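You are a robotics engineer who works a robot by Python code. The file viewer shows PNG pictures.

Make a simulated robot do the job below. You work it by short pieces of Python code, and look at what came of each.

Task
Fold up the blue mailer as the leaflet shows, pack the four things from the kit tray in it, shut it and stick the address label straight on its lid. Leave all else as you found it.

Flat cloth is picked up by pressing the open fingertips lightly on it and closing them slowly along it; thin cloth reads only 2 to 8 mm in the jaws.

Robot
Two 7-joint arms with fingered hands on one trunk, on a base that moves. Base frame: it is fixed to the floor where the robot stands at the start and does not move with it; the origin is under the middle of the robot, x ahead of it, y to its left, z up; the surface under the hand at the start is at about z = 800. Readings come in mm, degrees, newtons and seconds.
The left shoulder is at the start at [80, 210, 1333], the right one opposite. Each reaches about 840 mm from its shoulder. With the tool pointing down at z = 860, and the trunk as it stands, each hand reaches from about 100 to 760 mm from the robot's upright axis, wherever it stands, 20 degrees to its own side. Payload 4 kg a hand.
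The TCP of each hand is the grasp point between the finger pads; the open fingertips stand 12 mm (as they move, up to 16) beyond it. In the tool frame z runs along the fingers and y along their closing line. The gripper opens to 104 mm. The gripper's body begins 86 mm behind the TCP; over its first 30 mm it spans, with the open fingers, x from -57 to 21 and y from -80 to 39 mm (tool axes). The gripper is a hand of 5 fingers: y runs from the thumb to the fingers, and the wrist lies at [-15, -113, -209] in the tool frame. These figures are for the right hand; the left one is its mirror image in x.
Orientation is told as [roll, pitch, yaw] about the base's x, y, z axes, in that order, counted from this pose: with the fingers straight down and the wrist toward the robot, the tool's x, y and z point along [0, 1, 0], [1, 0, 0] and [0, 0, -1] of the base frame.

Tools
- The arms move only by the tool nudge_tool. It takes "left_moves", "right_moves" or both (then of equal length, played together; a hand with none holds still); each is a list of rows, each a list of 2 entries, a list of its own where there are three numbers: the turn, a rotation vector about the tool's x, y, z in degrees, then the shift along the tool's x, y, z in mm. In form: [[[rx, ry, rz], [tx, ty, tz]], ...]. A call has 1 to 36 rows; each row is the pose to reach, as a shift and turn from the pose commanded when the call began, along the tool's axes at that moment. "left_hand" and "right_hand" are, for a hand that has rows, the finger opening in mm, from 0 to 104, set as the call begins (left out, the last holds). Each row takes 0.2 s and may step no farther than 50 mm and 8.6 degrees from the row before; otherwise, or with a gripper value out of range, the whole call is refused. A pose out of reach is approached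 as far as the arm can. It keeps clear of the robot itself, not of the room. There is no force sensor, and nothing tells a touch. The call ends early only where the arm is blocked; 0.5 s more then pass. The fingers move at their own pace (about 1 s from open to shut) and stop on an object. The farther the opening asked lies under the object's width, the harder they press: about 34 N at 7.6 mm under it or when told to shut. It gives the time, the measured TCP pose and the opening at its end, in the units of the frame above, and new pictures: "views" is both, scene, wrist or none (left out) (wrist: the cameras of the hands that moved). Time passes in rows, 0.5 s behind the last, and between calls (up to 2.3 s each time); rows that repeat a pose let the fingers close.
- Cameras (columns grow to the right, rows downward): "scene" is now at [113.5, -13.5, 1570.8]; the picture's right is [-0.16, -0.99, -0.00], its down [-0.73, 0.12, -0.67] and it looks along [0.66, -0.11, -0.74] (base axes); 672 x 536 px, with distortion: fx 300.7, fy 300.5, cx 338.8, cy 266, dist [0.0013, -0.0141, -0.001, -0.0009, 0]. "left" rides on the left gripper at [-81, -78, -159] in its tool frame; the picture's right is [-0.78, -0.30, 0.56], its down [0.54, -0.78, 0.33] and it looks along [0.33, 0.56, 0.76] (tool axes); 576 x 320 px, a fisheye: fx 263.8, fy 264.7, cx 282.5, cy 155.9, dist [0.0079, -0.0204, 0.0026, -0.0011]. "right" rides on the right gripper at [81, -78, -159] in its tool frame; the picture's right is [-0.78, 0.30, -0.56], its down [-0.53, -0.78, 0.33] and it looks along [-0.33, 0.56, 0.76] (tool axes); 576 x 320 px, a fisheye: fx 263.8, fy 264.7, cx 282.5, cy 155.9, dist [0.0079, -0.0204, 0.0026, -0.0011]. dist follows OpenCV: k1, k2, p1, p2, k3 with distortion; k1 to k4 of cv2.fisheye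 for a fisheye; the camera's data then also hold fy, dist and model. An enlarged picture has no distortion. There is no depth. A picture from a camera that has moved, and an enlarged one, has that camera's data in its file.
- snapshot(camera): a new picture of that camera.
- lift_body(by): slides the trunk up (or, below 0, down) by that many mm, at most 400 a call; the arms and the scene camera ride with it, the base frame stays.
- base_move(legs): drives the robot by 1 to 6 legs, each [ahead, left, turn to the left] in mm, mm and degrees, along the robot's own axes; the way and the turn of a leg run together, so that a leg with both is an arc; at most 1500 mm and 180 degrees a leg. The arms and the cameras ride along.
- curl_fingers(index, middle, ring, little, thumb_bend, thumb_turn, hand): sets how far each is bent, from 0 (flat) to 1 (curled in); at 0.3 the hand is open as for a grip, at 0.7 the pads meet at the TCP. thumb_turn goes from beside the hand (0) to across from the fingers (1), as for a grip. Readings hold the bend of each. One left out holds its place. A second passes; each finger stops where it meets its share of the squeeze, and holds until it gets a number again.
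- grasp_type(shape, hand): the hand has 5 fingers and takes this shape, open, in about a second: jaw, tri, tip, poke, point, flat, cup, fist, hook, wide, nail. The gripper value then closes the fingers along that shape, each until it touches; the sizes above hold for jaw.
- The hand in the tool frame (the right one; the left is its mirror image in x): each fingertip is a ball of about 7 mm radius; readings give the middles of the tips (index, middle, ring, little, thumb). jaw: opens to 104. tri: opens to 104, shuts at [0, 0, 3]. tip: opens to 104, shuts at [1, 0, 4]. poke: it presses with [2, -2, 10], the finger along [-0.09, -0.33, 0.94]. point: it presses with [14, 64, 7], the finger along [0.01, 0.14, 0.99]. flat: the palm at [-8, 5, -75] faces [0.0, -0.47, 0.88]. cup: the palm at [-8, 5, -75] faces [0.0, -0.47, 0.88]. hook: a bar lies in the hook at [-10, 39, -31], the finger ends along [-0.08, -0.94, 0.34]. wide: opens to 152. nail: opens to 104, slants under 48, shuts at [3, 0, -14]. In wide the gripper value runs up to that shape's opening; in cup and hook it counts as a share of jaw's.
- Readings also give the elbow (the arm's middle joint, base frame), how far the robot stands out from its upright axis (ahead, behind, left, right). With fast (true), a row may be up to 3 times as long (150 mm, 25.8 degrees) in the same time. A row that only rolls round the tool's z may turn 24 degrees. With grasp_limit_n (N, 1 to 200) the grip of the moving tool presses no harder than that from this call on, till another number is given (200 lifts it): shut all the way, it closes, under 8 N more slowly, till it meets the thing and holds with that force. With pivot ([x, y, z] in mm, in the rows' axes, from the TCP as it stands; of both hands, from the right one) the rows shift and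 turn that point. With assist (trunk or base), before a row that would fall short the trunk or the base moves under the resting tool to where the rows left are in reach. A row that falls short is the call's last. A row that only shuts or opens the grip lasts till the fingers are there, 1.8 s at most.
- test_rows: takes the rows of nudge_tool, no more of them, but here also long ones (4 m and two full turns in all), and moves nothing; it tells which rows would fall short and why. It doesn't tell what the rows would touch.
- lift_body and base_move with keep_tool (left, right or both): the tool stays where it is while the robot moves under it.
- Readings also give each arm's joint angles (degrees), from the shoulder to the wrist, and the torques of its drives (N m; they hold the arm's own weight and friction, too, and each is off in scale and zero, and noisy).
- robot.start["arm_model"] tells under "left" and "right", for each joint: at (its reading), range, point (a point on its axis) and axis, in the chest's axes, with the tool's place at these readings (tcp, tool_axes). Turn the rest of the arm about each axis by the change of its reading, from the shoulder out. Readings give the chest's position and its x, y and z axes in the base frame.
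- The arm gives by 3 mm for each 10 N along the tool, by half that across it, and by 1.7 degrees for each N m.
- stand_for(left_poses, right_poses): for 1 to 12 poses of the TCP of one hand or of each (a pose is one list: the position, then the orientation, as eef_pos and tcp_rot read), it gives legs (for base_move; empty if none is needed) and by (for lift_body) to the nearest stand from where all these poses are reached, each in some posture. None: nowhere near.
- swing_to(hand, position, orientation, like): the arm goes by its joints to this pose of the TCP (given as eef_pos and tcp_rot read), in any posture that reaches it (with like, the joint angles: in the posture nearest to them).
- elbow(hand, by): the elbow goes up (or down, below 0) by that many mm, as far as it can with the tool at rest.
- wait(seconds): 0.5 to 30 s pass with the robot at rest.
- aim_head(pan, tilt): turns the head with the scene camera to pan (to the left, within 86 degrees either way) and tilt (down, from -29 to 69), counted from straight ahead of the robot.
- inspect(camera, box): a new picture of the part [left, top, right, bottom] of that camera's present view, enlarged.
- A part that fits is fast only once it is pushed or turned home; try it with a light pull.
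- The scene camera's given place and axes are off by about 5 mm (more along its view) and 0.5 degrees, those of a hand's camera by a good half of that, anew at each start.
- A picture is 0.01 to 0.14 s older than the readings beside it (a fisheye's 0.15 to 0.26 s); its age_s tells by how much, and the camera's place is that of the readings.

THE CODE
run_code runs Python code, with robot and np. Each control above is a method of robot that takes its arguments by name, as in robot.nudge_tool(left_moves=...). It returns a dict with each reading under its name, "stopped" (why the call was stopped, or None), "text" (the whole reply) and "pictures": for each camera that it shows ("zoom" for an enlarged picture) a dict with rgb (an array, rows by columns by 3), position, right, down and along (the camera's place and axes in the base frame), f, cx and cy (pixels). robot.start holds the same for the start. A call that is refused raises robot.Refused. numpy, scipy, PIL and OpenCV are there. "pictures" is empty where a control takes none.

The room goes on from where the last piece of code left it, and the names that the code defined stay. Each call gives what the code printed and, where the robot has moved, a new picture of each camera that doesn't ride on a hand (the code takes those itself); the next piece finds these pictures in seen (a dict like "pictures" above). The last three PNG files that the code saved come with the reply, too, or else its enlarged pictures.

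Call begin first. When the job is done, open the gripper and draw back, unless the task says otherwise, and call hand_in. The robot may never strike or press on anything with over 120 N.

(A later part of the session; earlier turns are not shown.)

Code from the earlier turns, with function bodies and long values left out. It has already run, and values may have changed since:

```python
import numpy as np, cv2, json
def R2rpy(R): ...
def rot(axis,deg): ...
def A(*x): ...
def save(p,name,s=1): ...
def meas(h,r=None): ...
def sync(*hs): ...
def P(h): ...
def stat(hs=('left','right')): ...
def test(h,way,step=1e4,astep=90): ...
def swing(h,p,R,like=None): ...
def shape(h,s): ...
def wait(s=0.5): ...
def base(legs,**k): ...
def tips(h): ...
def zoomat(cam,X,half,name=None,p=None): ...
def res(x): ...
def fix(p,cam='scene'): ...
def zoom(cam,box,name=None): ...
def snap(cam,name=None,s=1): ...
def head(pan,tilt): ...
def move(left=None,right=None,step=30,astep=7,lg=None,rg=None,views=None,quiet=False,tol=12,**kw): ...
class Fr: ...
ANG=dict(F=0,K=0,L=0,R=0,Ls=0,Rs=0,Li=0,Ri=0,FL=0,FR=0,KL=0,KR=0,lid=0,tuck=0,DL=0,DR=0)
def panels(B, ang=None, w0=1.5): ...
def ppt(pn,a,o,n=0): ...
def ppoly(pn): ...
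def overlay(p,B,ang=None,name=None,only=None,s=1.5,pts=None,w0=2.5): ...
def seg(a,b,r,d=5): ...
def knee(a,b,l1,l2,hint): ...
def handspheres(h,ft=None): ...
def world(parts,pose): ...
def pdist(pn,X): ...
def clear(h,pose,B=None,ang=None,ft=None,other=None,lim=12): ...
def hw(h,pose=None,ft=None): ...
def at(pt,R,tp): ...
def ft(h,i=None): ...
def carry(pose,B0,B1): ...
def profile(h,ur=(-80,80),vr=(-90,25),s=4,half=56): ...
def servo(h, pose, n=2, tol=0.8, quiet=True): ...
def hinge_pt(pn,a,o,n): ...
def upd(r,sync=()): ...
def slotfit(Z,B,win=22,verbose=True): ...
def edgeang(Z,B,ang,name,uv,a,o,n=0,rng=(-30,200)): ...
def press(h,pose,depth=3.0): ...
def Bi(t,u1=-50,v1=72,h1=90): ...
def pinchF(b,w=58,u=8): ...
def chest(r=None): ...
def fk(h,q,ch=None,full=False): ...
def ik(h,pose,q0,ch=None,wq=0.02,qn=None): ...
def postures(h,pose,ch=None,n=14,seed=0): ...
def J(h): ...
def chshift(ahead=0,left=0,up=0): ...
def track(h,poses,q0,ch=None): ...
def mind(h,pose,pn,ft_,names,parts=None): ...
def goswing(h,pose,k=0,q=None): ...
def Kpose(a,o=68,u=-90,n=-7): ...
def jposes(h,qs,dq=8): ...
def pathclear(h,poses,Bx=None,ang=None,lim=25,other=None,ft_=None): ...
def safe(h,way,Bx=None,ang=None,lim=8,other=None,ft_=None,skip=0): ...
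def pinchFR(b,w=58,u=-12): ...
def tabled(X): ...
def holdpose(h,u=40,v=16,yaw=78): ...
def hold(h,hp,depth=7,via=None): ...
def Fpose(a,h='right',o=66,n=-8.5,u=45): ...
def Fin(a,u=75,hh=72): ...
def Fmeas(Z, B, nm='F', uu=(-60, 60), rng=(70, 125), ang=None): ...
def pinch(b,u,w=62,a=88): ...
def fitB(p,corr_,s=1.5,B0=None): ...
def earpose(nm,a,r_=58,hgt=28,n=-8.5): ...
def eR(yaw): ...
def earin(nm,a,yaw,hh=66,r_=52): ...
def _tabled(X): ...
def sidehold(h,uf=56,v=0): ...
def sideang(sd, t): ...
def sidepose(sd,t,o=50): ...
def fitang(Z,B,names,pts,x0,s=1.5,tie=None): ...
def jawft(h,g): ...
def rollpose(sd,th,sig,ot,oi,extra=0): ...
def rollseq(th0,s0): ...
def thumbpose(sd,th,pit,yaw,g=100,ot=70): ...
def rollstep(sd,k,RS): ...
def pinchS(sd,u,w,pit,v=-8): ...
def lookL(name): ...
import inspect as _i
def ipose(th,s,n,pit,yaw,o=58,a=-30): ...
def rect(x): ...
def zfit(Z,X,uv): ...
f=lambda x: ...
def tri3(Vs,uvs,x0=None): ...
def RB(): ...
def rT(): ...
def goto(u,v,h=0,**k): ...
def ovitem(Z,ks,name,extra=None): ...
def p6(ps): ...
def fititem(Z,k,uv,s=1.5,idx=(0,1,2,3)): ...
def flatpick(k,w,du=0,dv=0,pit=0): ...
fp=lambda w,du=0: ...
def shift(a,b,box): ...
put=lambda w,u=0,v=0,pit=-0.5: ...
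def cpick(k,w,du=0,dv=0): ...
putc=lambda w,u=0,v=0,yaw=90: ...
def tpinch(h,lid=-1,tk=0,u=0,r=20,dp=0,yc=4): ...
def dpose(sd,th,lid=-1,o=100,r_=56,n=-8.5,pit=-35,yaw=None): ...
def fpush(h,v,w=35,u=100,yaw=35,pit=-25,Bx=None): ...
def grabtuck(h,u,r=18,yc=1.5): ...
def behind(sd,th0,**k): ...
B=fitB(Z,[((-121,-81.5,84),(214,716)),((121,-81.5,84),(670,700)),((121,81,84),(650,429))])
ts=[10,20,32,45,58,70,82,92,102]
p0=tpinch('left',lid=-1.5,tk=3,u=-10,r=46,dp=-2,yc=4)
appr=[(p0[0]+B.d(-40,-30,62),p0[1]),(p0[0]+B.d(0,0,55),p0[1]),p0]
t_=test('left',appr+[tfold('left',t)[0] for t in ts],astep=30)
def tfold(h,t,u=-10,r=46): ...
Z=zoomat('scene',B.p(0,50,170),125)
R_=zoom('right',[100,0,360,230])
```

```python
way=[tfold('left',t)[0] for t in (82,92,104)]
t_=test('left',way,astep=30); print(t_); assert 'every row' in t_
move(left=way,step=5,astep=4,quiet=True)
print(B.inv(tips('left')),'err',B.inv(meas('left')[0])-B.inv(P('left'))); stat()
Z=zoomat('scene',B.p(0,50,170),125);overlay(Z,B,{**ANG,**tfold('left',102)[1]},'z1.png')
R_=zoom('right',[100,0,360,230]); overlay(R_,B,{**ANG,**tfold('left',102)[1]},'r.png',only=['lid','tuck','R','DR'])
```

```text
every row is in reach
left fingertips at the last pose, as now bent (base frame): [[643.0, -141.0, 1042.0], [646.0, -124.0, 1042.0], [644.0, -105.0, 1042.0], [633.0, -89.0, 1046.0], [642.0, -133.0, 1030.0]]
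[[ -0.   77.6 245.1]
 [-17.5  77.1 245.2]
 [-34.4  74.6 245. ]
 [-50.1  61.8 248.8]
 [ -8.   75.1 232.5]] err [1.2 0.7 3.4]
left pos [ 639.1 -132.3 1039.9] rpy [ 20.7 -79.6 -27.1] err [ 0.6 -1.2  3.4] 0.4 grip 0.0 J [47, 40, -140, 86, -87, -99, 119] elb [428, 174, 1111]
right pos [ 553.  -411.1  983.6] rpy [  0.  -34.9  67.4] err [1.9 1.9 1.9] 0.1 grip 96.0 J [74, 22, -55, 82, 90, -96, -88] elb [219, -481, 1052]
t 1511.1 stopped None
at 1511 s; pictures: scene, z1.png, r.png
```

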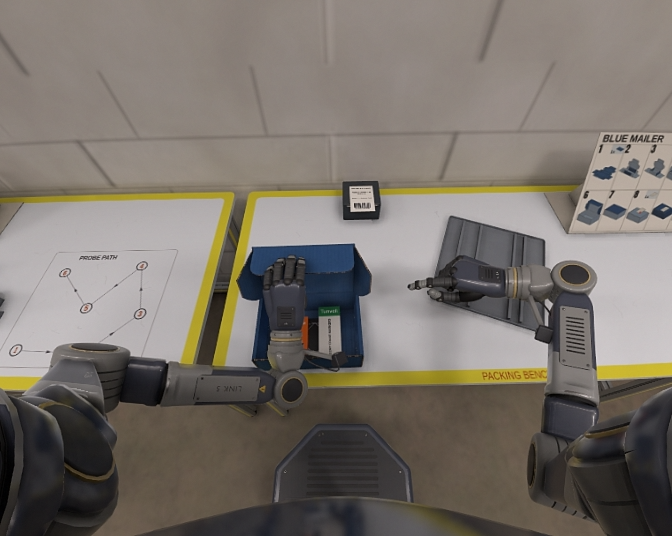

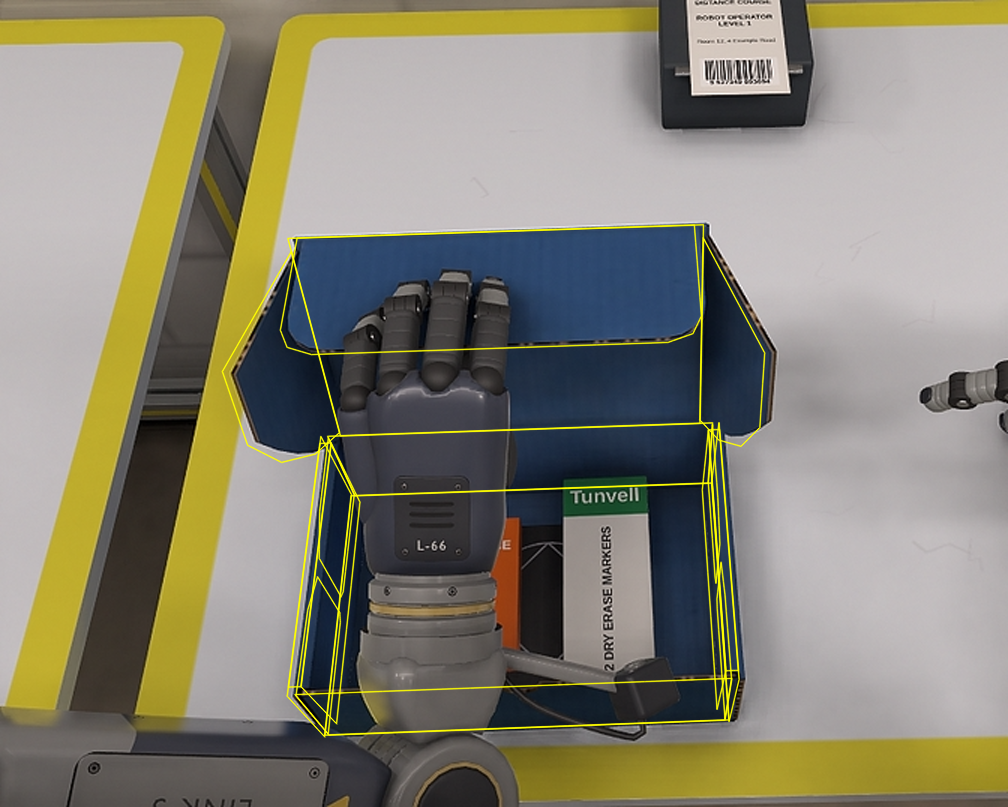

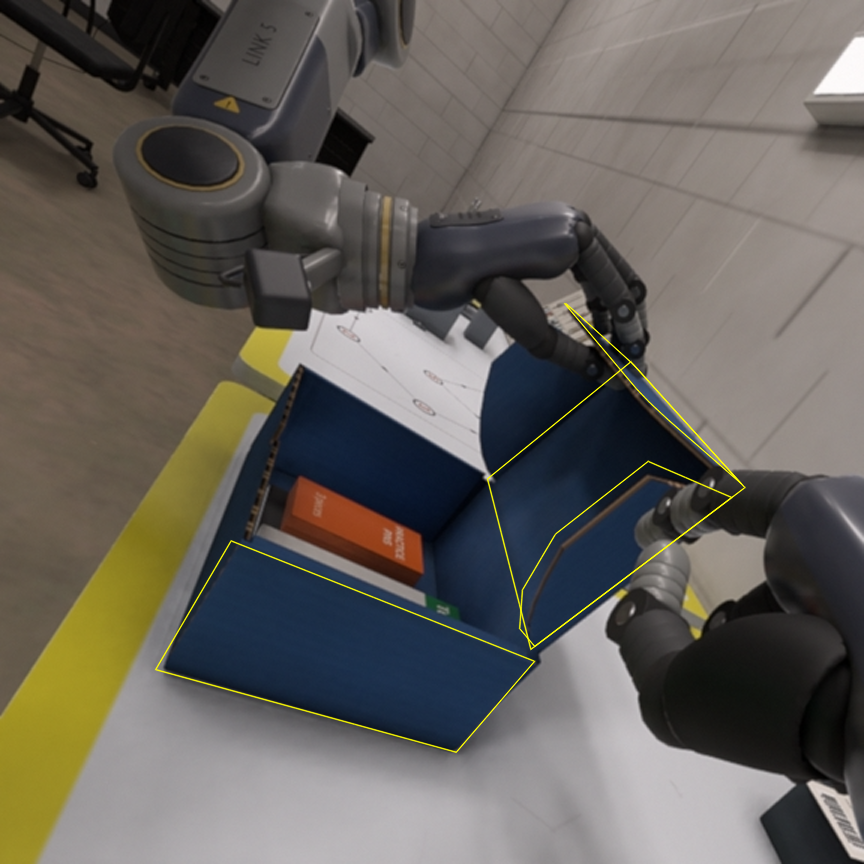

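```python
e=tpinch('left',lid=-2,tk=68,u=-10,r=46,dp=-6,yc=4)
move(left=[tfold('left',92)[0],tfold('left',82)[0],e],step=6,astep=4,quiet=True)
move(left=[None]*3,lg=40,quiet=True)
z=e[1][:,2]
way=[(e[0]-z*60,e[1]),(e[0]-z*90+B.d(-90,-10,20),B.R(0,-40,-20)),(RB().p(-290,350,270),RB().R(0,-20,-45))]
print(test('left',way,astep=30))
move(left=way,step=20,quiet=True)
ANG.update(tuck=68,lid=-2)
Z=zoomat('scene',B.p(0,50,170),125);overlay(Z,B,ANG,'z1.png')
R_=zoom('right',[100,0,360,230]); overlay(R_,B,ANG,'r.png',only=['lid','tuck','R','DR']); stat()
```

```text
left hand would fall short: row 2, 3, 4 (row 2: joint 3, 6 at its end (1 is at the shoulder); short by 104.0 mm and 26.0 degrees; another posture of the arm reaches the last pose; with assist the robot looks for a place from which the rows are in reach)
left fingertips at the last pose, as now bent (base frame): [[568.0, 52.0, 1075.0], [581.0, 62.0, 1075.0], [593.0, 73.0, 1078.0], [605.0, 83.0, 1091.0], [541.0, 97.0, 1057.0]]
NOTE: ['left hand out of reach, approached as far as the arm can: row 4 (row 4: joint 3, 6 at its end (1 is at the shoulder); short by 18.0 mm and 4.0 degrees)']
STOPPED: None ['left']
left pos [ 562.6 -125.  1093.5] rpy [  6.  -58.7 -12.9] err [   6.9 -202.7   23.5] 58.3 grip 41.0 J [37, 53, -147, 121, -63, -115, 100] elb [494, 165, 1166]
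t 1516.5 stopped None
Traceback (most recent call last):
  File "code191", line 7, in <module>
    move(left=way,step=20,quiet=True)
    ~~~~^^^^^^^^^^^^^^^^^^^^^^^^^^^^^
RuntimeError: move fell short
at 1517 s; pictures: scene
```

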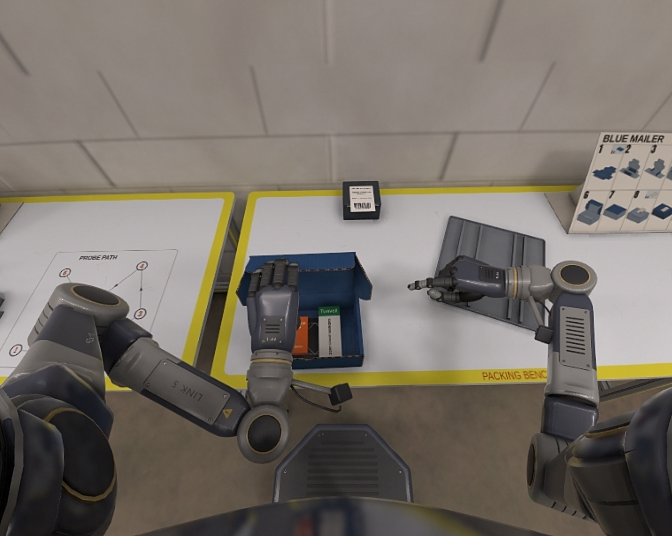

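```python
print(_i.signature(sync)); 
wait(0.5); sync('left')
base([[-130,0,0]])
sync('left'); stat()
c=meas('left')
way=[(c[0]+B.d(0,70,0),B.R(0,-35,-10)),(c[0]+B.d(-90,80,10),B.R(0,-20,-25)),(RB().p(-290,380,270),RB().R(0,-20,-45))]
print([clear('left',w,B,{**ANG,'tuck':68},lim=25) for w in way])
print(test('left',way,astep=30))
```

```text
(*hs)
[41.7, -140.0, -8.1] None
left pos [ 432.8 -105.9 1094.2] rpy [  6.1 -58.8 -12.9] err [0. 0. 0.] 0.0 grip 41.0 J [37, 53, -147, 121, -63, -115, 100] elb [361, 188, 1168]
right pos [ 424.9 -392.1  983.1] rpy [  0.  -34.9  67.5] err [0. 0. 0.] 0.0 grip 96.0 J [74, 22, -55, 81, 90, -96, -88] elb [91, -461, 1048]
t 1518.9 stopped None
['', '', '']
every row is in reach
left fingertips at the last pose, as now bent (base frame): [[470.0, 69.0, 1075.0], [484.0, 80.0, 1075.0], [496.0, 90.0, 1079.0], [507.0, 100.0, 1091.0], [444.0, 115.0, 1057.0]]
at 1519 s; pictures: scene
```

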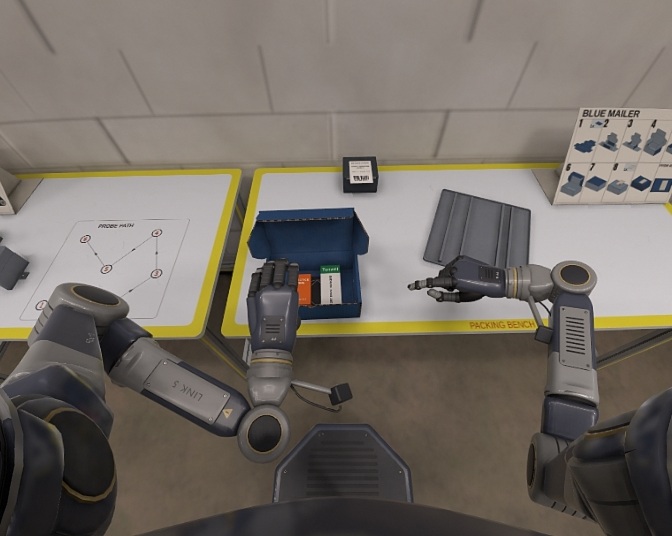

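```python
move(left=way,step=25,quiet=True)
robot.elbow(hand='left',by=-250); wait(0.5)
shape('left','point')
move(right=[(RB().p(310,380,250),RB().R(0,-20,45))],step=25,quiet=True)
goto(0,-340)
ANG.update(tuck=68,lid=-2)
Z=zoomat('scene',B.p(0,30,150),110);overlay(Z,B,ANG,'z1.png'); save(Z,'z0.png'); stat()
```

```text
[111.9, -83.2, -8.1] None
(array([   5., -340.]), -1.0)
left pos [ 530.4  154.8 1068.6] rpy [ -0.3 -20.1 -53. ] err [0. 0. 0.] 0.0 grip 0.1 J [107, 81, -109, 112, -52, 38, 111] elb [157, 409, 1294]
right pos [ 445.  -442.5 1049. ] rpy [ -0.1 -20.   37. ] err [0. 0. 0.] 0.0 grip 96.0 J [93, 19, -48, 107, 74, -100, -62] elb [132, -380, 1048]
t 1529.3 stopped None
at 1529 s; pictures: scene, z1.png, z0.png
```

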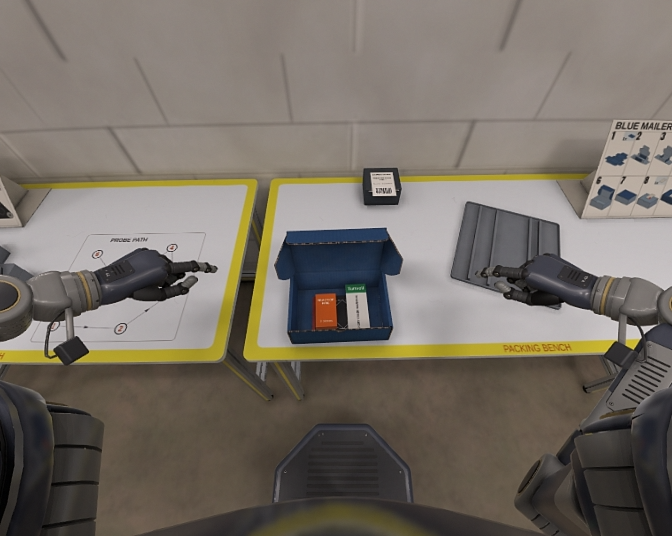

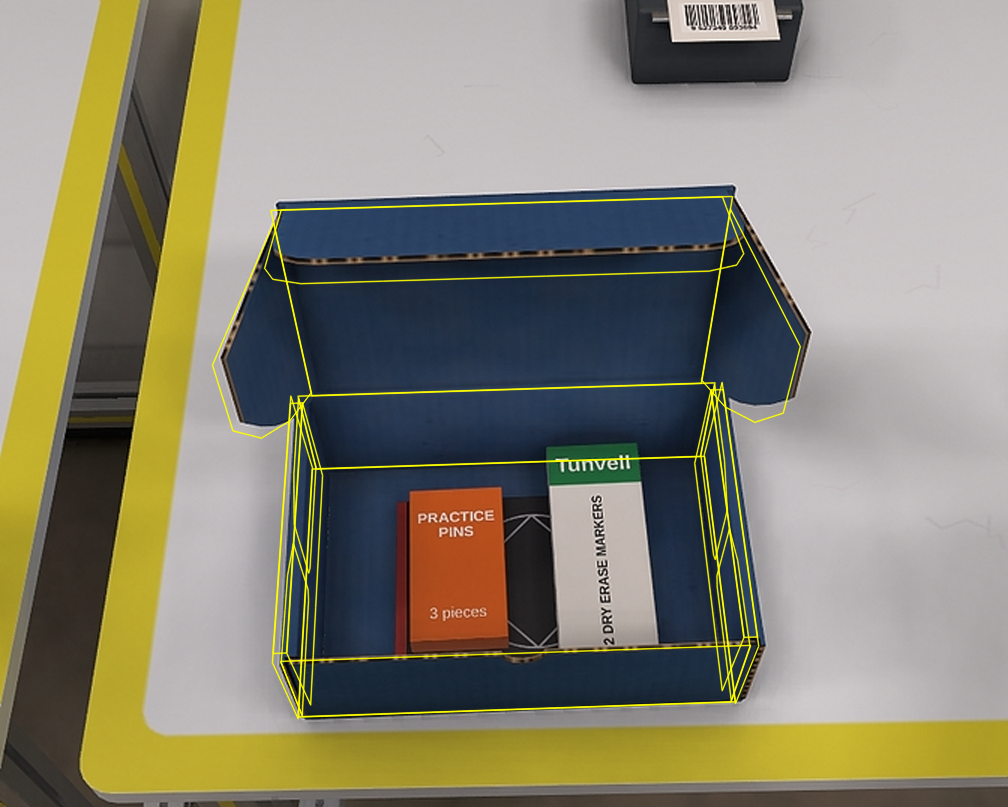

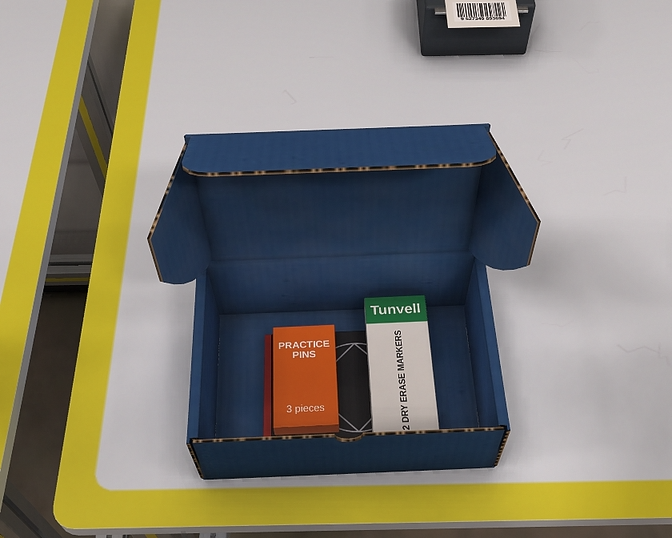

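```python
B=fitB(Z,[((-121,-81.5,84),(287,662)),((121,-81.5,84),(757,643)),((-121,81,84),(299,398)),((121,81,84),(726,385))]); print(B)
ANG.update(fitang(Z,B,['lid','tuck','DL','DR'],[('lid',-113,156,(277,204)),('lid',113,156,(735,188)),('tuck',0,78,(510,255)),('DL',123,74,(222,360)),('DR',123,74,(810,333)),('DL',67,74,(241,423)),('DR',67,74,(795,397))],[-4,66,68,68]))
overlay(Z,B,ANG,'z1.png')
base([[-220,0,0]])
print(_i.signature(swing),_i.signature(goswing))
```

```text
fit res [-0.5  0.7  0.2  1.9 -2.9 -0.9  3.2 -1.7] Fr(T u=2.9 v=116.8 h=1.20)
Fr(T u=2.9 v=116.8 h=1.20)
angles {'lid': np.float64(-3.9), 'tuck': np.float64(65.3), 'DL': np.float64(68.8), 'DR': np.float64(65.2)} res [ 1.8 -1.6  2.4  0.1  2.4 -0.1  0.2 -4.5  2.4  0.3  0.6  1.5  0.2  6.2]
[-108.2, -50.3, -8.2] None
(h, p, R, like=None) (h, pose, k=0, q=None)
at 1532 s; pictures: scene, z1.png
```

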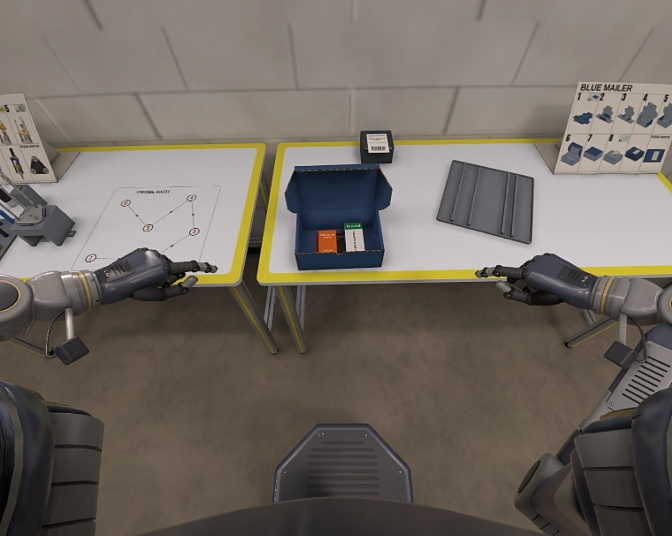

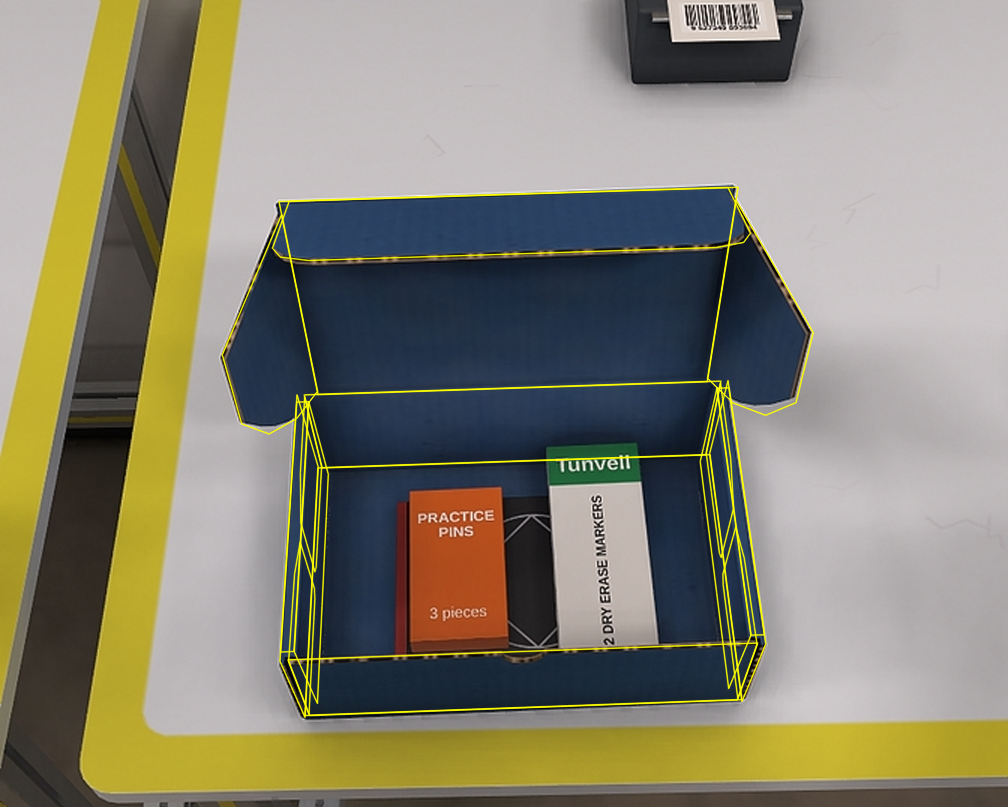

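```python
tp=(RB().p(-310,380,260),RB().R(0,-20,-45))
try:
    swing('left',tp[0],tp[1],like=[93,19,-48,107,74,-100,-62])
except Exception as e: print(e)
stat()
```

```text
left pos [ 313.   201.7 1060.8] rpy [  0.  -20.2 -53.3] err [ 0.9 -0.6  0.8] 0.2 grip 0.1 J [90, 20, -46, 108, 75, -100, -60] elb [-6, 238, 1046]
t 1536.9 stopped None
left pos [ 313.   201.7 1060.8] rpy [  0.  -20.2 -53.3] err [ 0.9 -0.6  0.8] 0.2 grip 0.1 J [90, 20, -46, 108, 75, -100, -60] elb [-6, 238, 1046]
right pos [ 221.5 -412.3 1047.9] rpy [  0.2 -20.2  37. ] err [ 0.1 -0.4 -1.8] 0.1 grip 96.0 J [93, 19, -48, 107, 74, -100, -62] elb [-90, -349, 1044]
t 1536.9 stopped None
at 1537 s; pictures: scene
```

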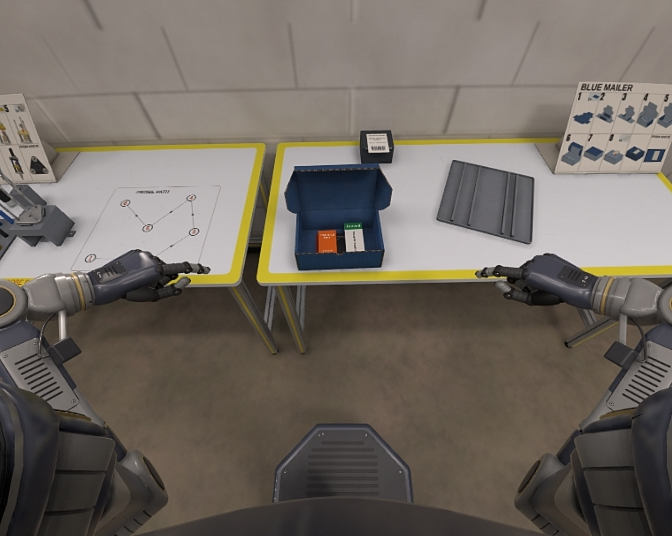

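```python
goto(3,-345)
ANG={k:float(v) for k,v in ANG.items()} if False else ANG
def dp2(sd,th,lid,n=-8.5): return dpose(sd,th,lid=lid,o=110,r_=42,n=n,pit=-32,yaw=np.interp(lid,[-4,55],[66,72]))
HS={'L':'left','R':'right'}
W={}
for sd,h in HS.items():
    sg=1 if sd=='R' else -1
    e=dp2(sd,ANG['D'+sd],-4,-20)
    W[h]=[(e[0]+B.d(sg*70,-40,30),e[1]),e]
    path=[dp2(sd,th,-4) for th in (70,84,96)]+[dp2(sd,96,l) for l in (8,20,32,44,55)]
    print([clear(h,w,B,ANG,lim=8) for w in W[h]])
    print([clear(h,dp2(sd,96,l),B,{**ANG,'lid':l,'DL':96,'DR':96},lim=12) for l in (-4,20,44,55)])
    print(test(h,W[h]+path,astep=30))
Z=zoomat('scene',B.p(0,30,150),110);overlay(Z,B,ANG,'z1.png')
```

```text
[106.8, -81.9, -8.5] None
(array([   4., -345.]), -1.5)
['', '']
['index/DL:-1', 'index/DL:-1', 'index/DL:-1', 'index/DL:-1']
every row is in reach
left fingertips at the last pose, as now bent (base frame): [[544.0, -17.0, 915.0], [547.0, 75.0, 926.0], [562.0, 83.0, 930.0], [573.0, 89.0, 933.0], [531.0, 23.0, 921.0]]
['', '']
['index/DR:0', 'index/DR:0', 'index/DR:0', 'index/DR:0']
every row is in reach
right fingertips at the last pose, as now bent (base frame): [[522.0, -250.0, 914.0], [508.0, -342.0, 927.0], [519.0, -353.0, 930.0], [529.0, -359.0, 933.0], [501.0, -287.0, 920.0]]
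at 1539 s; pictures: scene, z1.png
```

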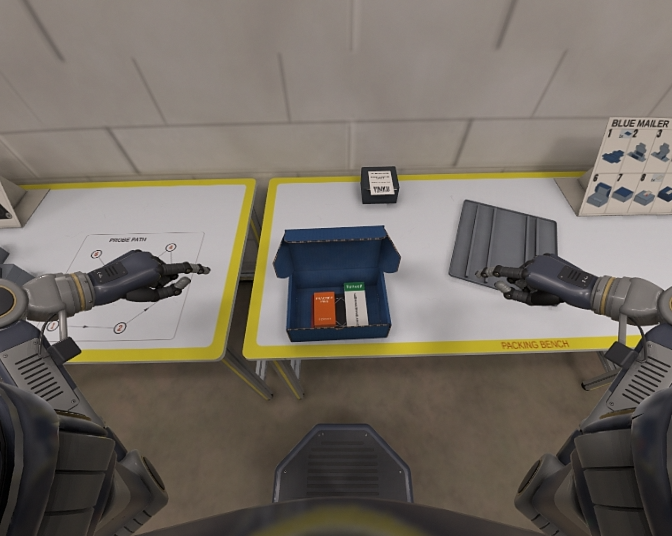

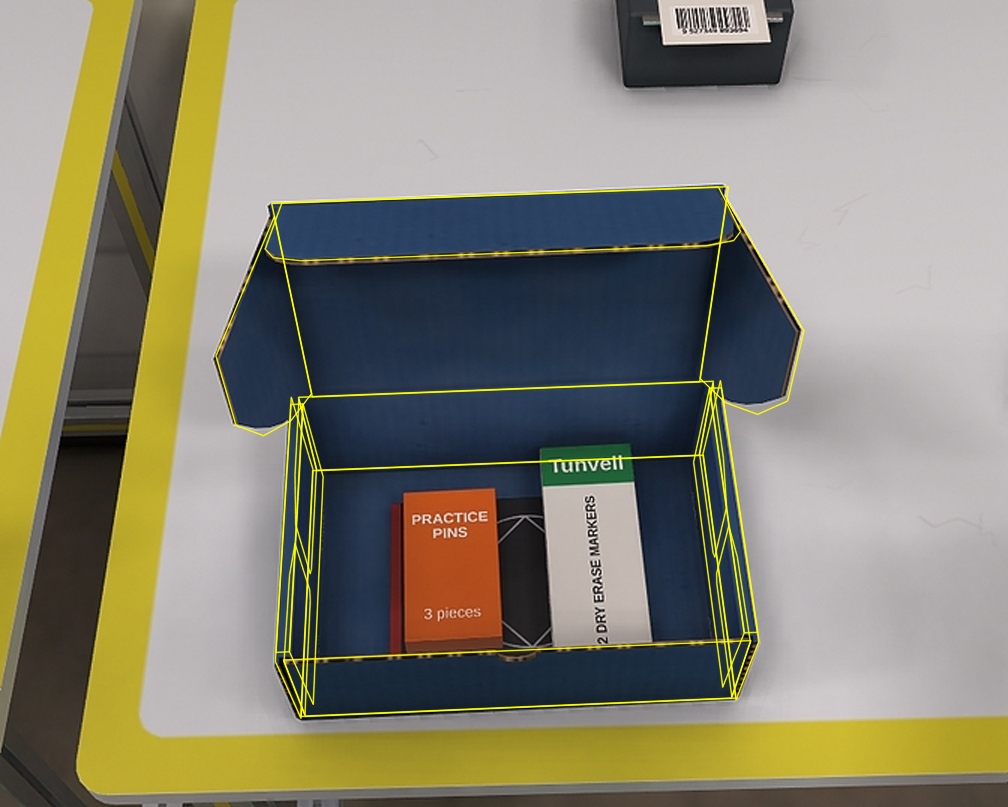

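```python
for h in W: safe(h,W[h],B,ANG,lim=5)
move(left=W['left'],right=W['right'],step=20,quiet=True)
for h in W: servo(h,W[h][1])
move(left=[dp2('L',th,-4) for th in (68,78,88,96)],right=[dp2('R',th,-4) for th in (66,77,88,96)],step=5,quiet=True)
print(B.inv(tips('left'))[0],B.inv(tips('right'))[0])
Z=zoomat('scene',B.p(0,30,150),110);overlay(Z,B,{**ANG,'DL':96,'DR':96},'z1.png'); save(Z,'z0.png')
```

```text
[-120.2   47.2  195.7] [117.4  50.  198.9]
at 1547 s; pictures: scene, z1.png, z0.png
```

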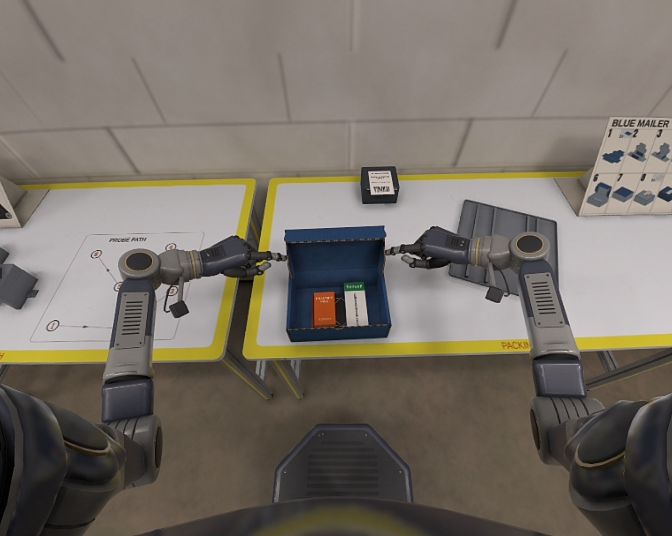

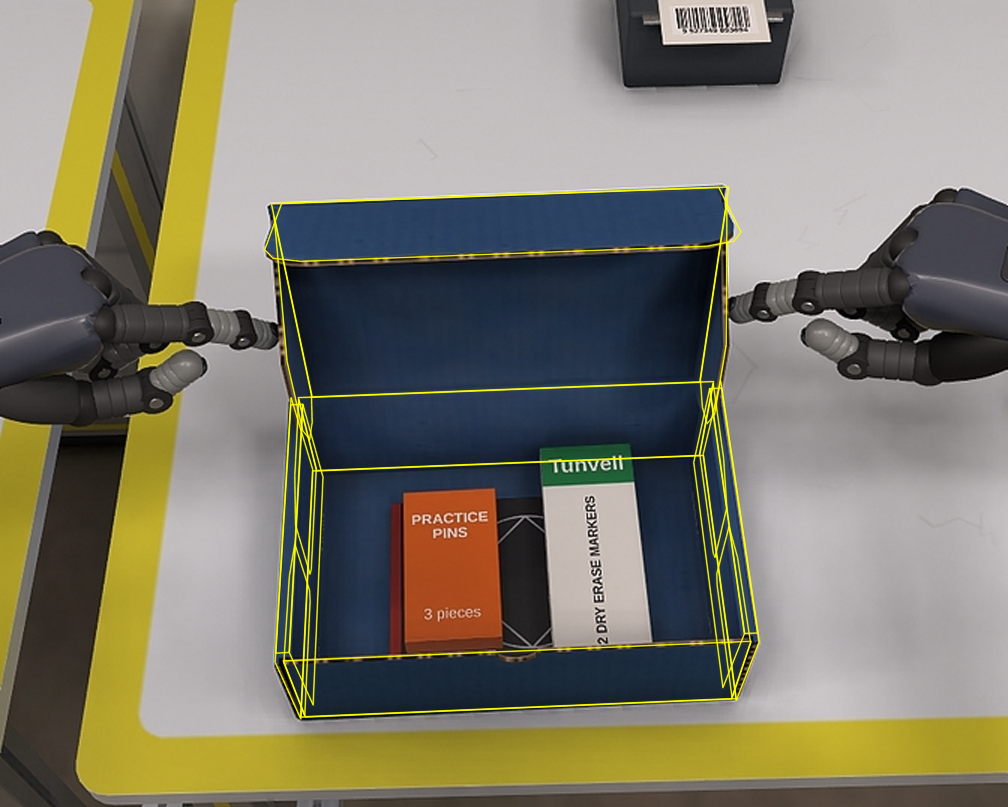

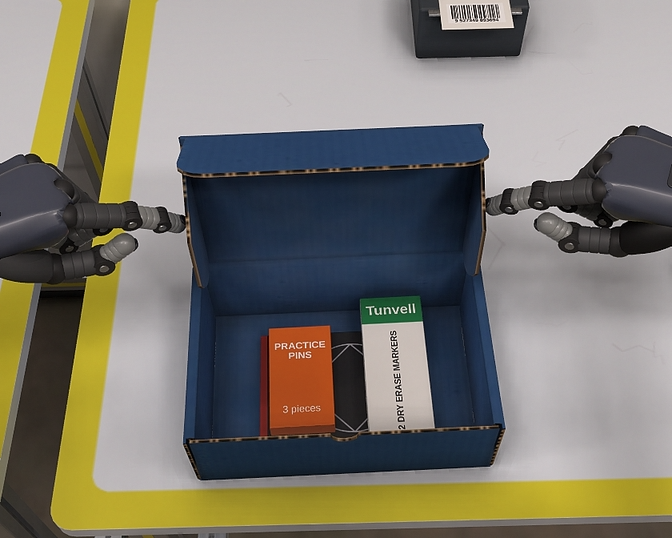

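```python
ls=(-4,4,13,22)
move(left=[dp2('L',99,l) for l in ls],right=[dp2('R',98,l) for l in ls],step=5,quiet=True)
print(B.inv(tips('left'))[0],B.inv(tips('right'))[0])
Z=zoomat('scene',B.p(0,30,150),110);overlay(Z,B,{**ANG,'DL':97,'DR':97,'lid':22},'z1.png')
a=zoom('left',[210,0,470,230]); b=zoom('right',[100,0,360,230]); save(np.hstack([a['rgb'],b['rgb']]),'r.png')
```

```text
[-114.5    0.4  171.2] [115.6   2.2 172.7]
at 1550 s; pictures: scene, z1.png, r.png
```

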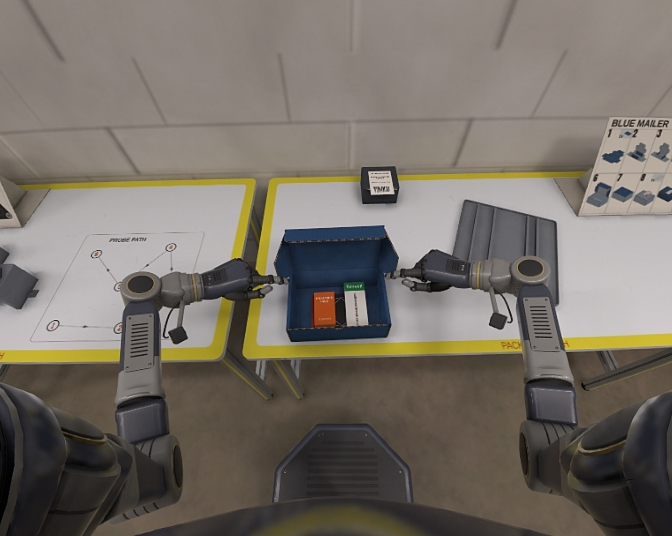

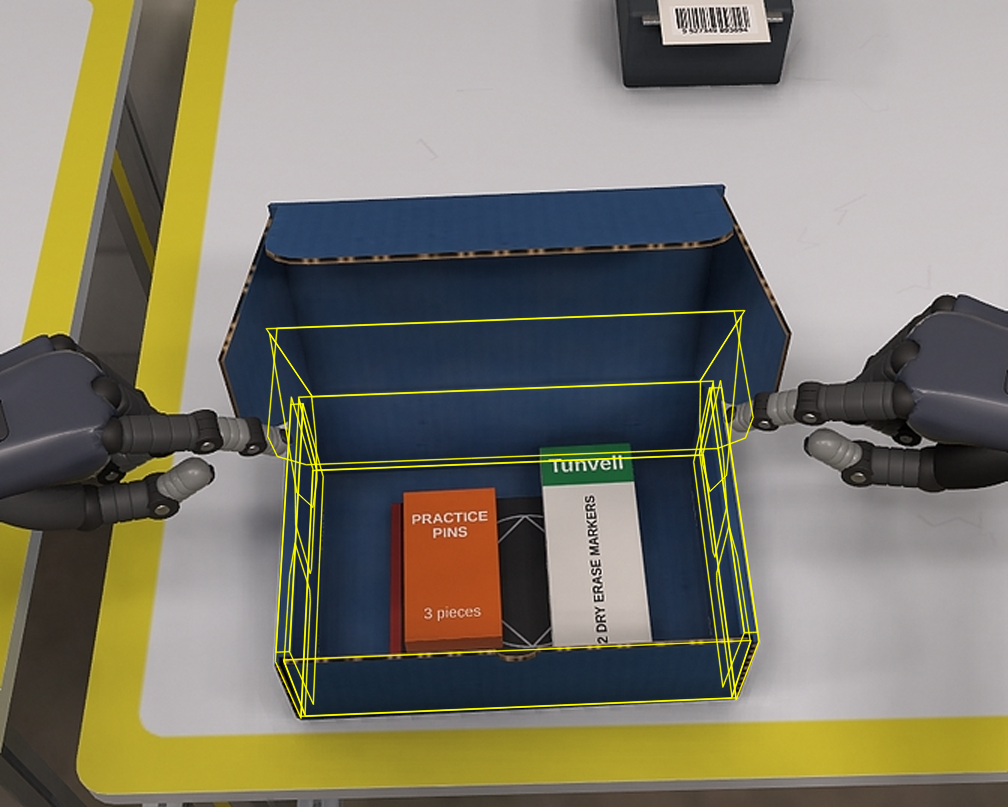

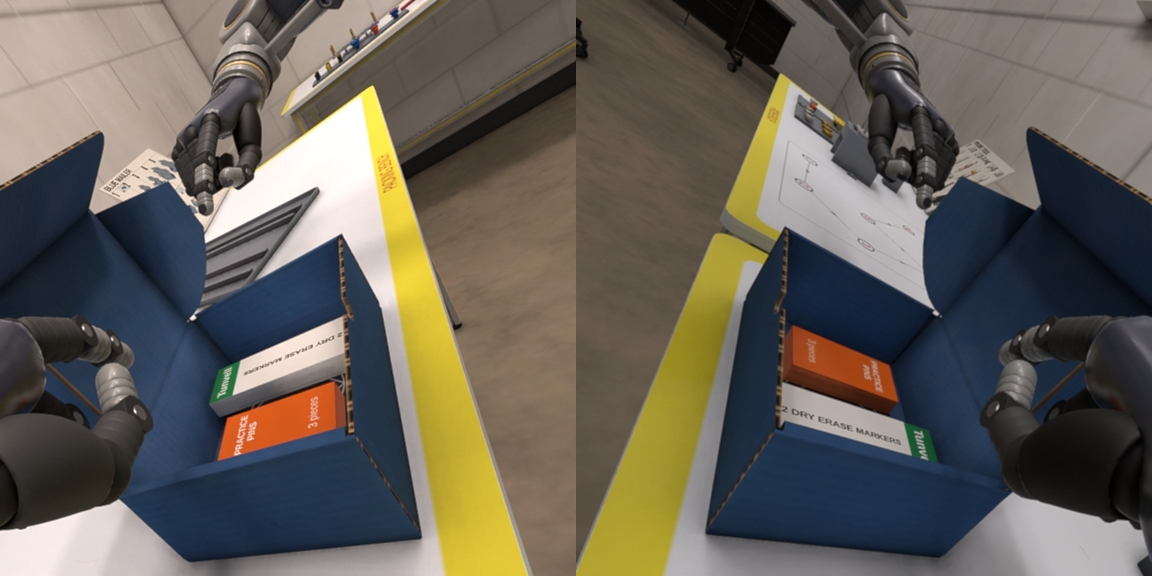

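```python
ANG.update(DL=71,DR=70)
W={}
for sd,h in HS.items():
    sg=1 if sd=='R' else -1
    e=dp2(sd,ANG['D'+sd],-4,-20); c=meas(h)
    W[h]=[(c[0]+B.d(sg*55,-8,5),c[1]),e]
    safe(h,W[h],B,ANG,lim=3)
move(left=W['left'],right=W['right'],step=12,quiet=True)
for h in W: servo(h,W[h][1])
move(left=[dp2('L',th,-4) for th in (72,82,91,99)],right=[dp2('R',th,-4) for th in (71,81,90,98)],step=5,quiet=True)
def roots(name):
    a=zoomat('scene',B.p(-113,55,110),28); b=zoomat('scene',B.p(113,55,110),28); save(np.hstack([a['rgb'],b['rgb']]),name)
roots('z0.png')
a=zoomat('right',B.p(-113,55,110),50); b=zoomat('left',B.p(113,55,110),50); save(np.hstack([a['rgb'],b['rgb']]),'r.png')
print(B.inv(tips('left'))[0],B.inv(tips('right'))[0])
```

```text
[-113.7   48.1  194.8] [114.3  51.  195.5]
at 1557 s; pictures: scene, z0.png, r.png
```

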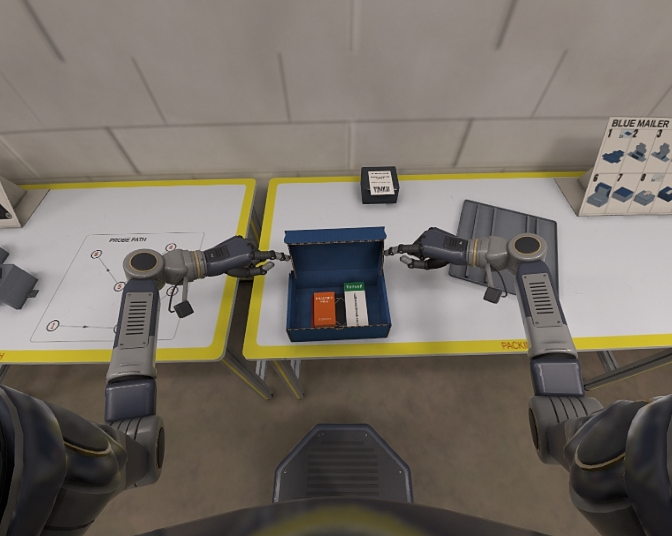

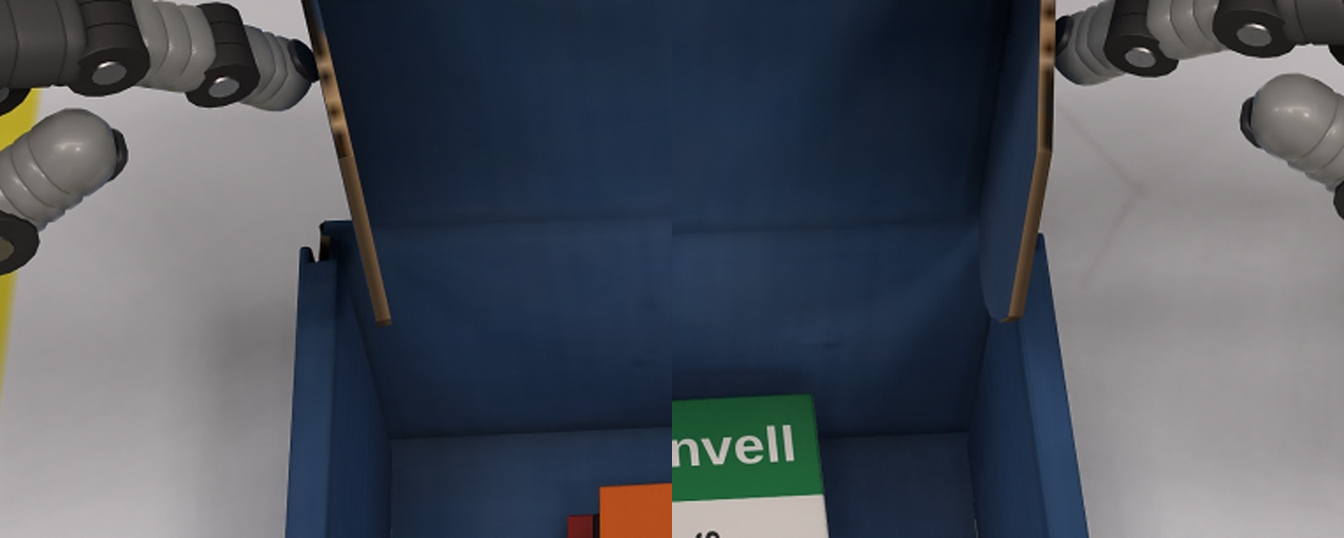

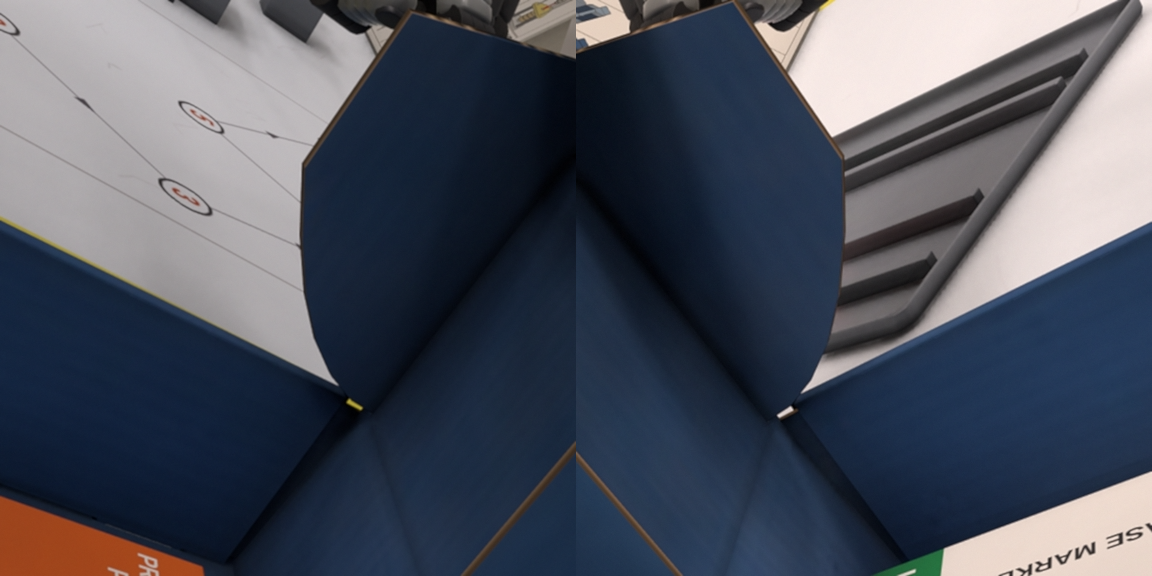

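```python
mv={}
for sd,h in HS.items():
    sg=1 if sd=='R' else -1; e=dp2(sd,70,-4,-20)
    mv[h]=[dp2(sd,84,-4),e,(e[0]+B.d(sg*90,-40,60),B.R(0,-20,sg*50))]
move(**mv,step=12,quiet=True)
shape('left','jaw'); shape('right','jaw'); move(left=[None]*3,right=[None]*3,lg=42,rg=42,quiet=True); wait(0.5)
FT={h:ft(h) for h in HS.values()}; print(FT)
def cpose(sd,lid,ut,nt,ni,o=116,beta=10,do=0,follow=1.0):
    # thumb tip at (ut,o,nt) in the lid frame, index tip at n=ni
    h=HS[sd]; sg=1 if sd=='R' else -1; pn=panels(B,{'lid':lid})['lid']; f=jawft(h,42)
    Rl=B.R(0,-(ANG['K']-90+lid),0)
    def mk(yaw):
        R=Rl@rot([0,0,1],sg*yaw)@rot([0,1,0],0) if False else rot(B.M[:,0],0)@(Rl@rot([0,0,1],-sg*yaw)@rot([0,1,0],sg*beta))
        return at(ppt(pn,sg*ut,o+do,nt),R,f[4])
    from scipy.optimize import brentq
    g=lambda y:(lambda ps:(ps[0]+ps[1]@f[0]-pn[0])@pn[3]-ni)(mk(y))
    return mk(brentq(g,0,70))
for sd,h in HS.items():
    for lid,args,th in ((-4,(144,30,-15),73),(-4,(117,37,-8.5),97),(25,(117,37,-8.5),97),(55,(117,37,-8.5),97)):
        for beta in (-12,12):
            ps=cpose(sd,lid,*args,beta=beta); pn=panels(B,{'lid':lid})['lid']; t=(ps[0]+jawft(h,42)@ps[1].T-pn[0])@np.array(pn[1:4]).T
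            print(sd,lid,beta,R2rpy(ps[1]),t[0],t[1],B.inv(ps[0]+ps[1]@A(0,-113,-209)),clear(h,ps,B,{**ANG,'lid':lid,'DL':th,'DR':th},ft=jawft(h,42),lim=10))
```

```text
{'left': array([[ -6.6,  27.3,   3.5],
       [ 11.1,  28.8,   4.1],
       [ 27. ,  29. ,   1.5],
       [ 43.1,  29.8, -12.7],
       [ -0.4, -27.8,   3.4]]), 'right': array([[  6.2,  27.8,   4.6],
       [-10.7,  27.7,   4.1],
       [-27.2,  29. ,   0. ],
       [-43.6,  31.4, -12.2],
       [ -0.2, -28.8,   2.6]])}
L -4 -12 [  9.3   4.2 -38.5] [-108.6  113.8  -15. ] [-122.6  116.9  -24. ] [-152.1  -14.4  417.1] index/lid:-1 index/tuck:-1 thumb/tuck:3 thumb/DL:5 index/DL:7
L -4 12 [-14.7   4.2 -38.1] [-108.5  116.3  -15. ] [-122.5  112.3  -23.8] [-226.    32.2  413. ] index/lid:6 index/DL:7 index/tuck:9
L -4 -12 [  9.4   4.3 -37.7] [-82.2 113.8  -8.5] [-96.4 116.9 -17.3] [-123.8  -21.5  417.7] thumb/tuck:-16 index/lid:-7 index/tuck:-7 thumb/DL:-4 middle/lid:9
L -4 12 [-14.6   4.3 -37.3] [-82.1 116.3  -8.5] [-96.3 112.3 -17.1] [-198.3   24.1  413.7] thumb/DL:-1 index/lid:-0 index/tuck:2 thumb/tuck:3 middle/lid:9
L 25 -12 [ 25.2 -20.2 -40. ] [-82.2 113.8  -8.5] [-96.4 116.9 -17.3] [-123.8 -170.1  326. ] thumb/tuck:-16 index/lid:-7 index/tuck:-7 thumb/DL:-4 middle/lid:9
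L 25 12 [  1.1 -20.3 -39.6] [-82.1 116.3  -8.5] [-96.3 112.3 -17.1] [-198.3 -128.3  344.6] thumb/DL:-1 index/lid:-0 index/tuck:2 thumb/tuck:3 middle/lid:9
L 55 -12 [ 47.9 -43.5 -52.3] [-82.2 113.8  -8.5] [-96.4 116.9 -17.3] [-123.8 -257.2  167.9] thumb/tuck:-16 index/lid:-7 index/tuck:-7 thumb/DL:-4 middle/lid:9
L 55 12 [ 23.6 -43.7 -51.9] [-82.1 116.3  -8.5] [-96.3 112.3 -17.1] [-198.3 -230.3  204.9] thumb/DL:-1 index/lid:-0 index/tuck:2 thumb/tuck:3 middle/lid:9
R -4 -12 [-9.3  4.2 26.8] [108.6 113.8 -15. ] [122.6 116.9 -24. ] [152.1 -14.4 417.1] index/lid:-1 index/tuck:-1 thumb/tuck:3 thumb/DR:5 index/DR:7
R -4 12 [14.7  4.2 26.4] [108.5 116.3 -15. ] [122.5 112.3 -23.8] [226.   32.2 413. ] index/lid:6 index/DR:7 index/tuck:9
R -4 -12 [-9.4  4.3 26. ] [ 82.2 113.8  -8.5] [ 96.4 116.9 -17.3] [123.8 -21.5 417.7] thumb/tuck:-16 index/lid:-7 index/tuck:-7 thumb/DR:-4 middle/lid:9
R -4 12 [14.6  4.3 25.6] [ 82.1 116.3  -8.5] [ 96.3 112.3 -17.1] [198.3  24.1 413.7] thumb/DR:-1 index/lid:-0 index/tuck:2 thumb/tuck:3 middle/lid:9
R 25 -12 [-25.2 -20.2  28.2] [ 82.2 113.8  -8.5] [ 96.4 116.9 -17.3] [ 123.8 -170.1  326. ] thumb/tuck:-16 index/lid:-7 index/tuck:-7 thumb/DR:-4 middle/lid:9
R 25 12 [ -1.1 -20.3  27.9] [ 82.1 116.3  -8.5] [ 96.3 112.3 -17.1] [ 198.3 -128.3  344.6] thumb/DR:-1 index/lid:-0 index/tuck:2 thumb/tuck:3 middle/lid:9
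R 55 -12 [-47.9 -43.5  40.6] [ 82.2 113.8  -8.5] [ 96.4 116.9 -17.3] [ 123.8 -257.2  167.9] thumb/tuck:-16 index/lid:-7 index/tuck:-7 thumb/DR:-4 middle/lid:9
R 55 12 [-23.6 -43.7  40.2] [ 82.1 116.3  -8.5] [ 96.3 112.3 -17.1] [ 198.3 -230.3  204.9] thumb/DR:-1 index/lid:-0 index/tuck:2 thumb/tuck:3 middle/lid:9
at 1565 s; pictures: scene
```

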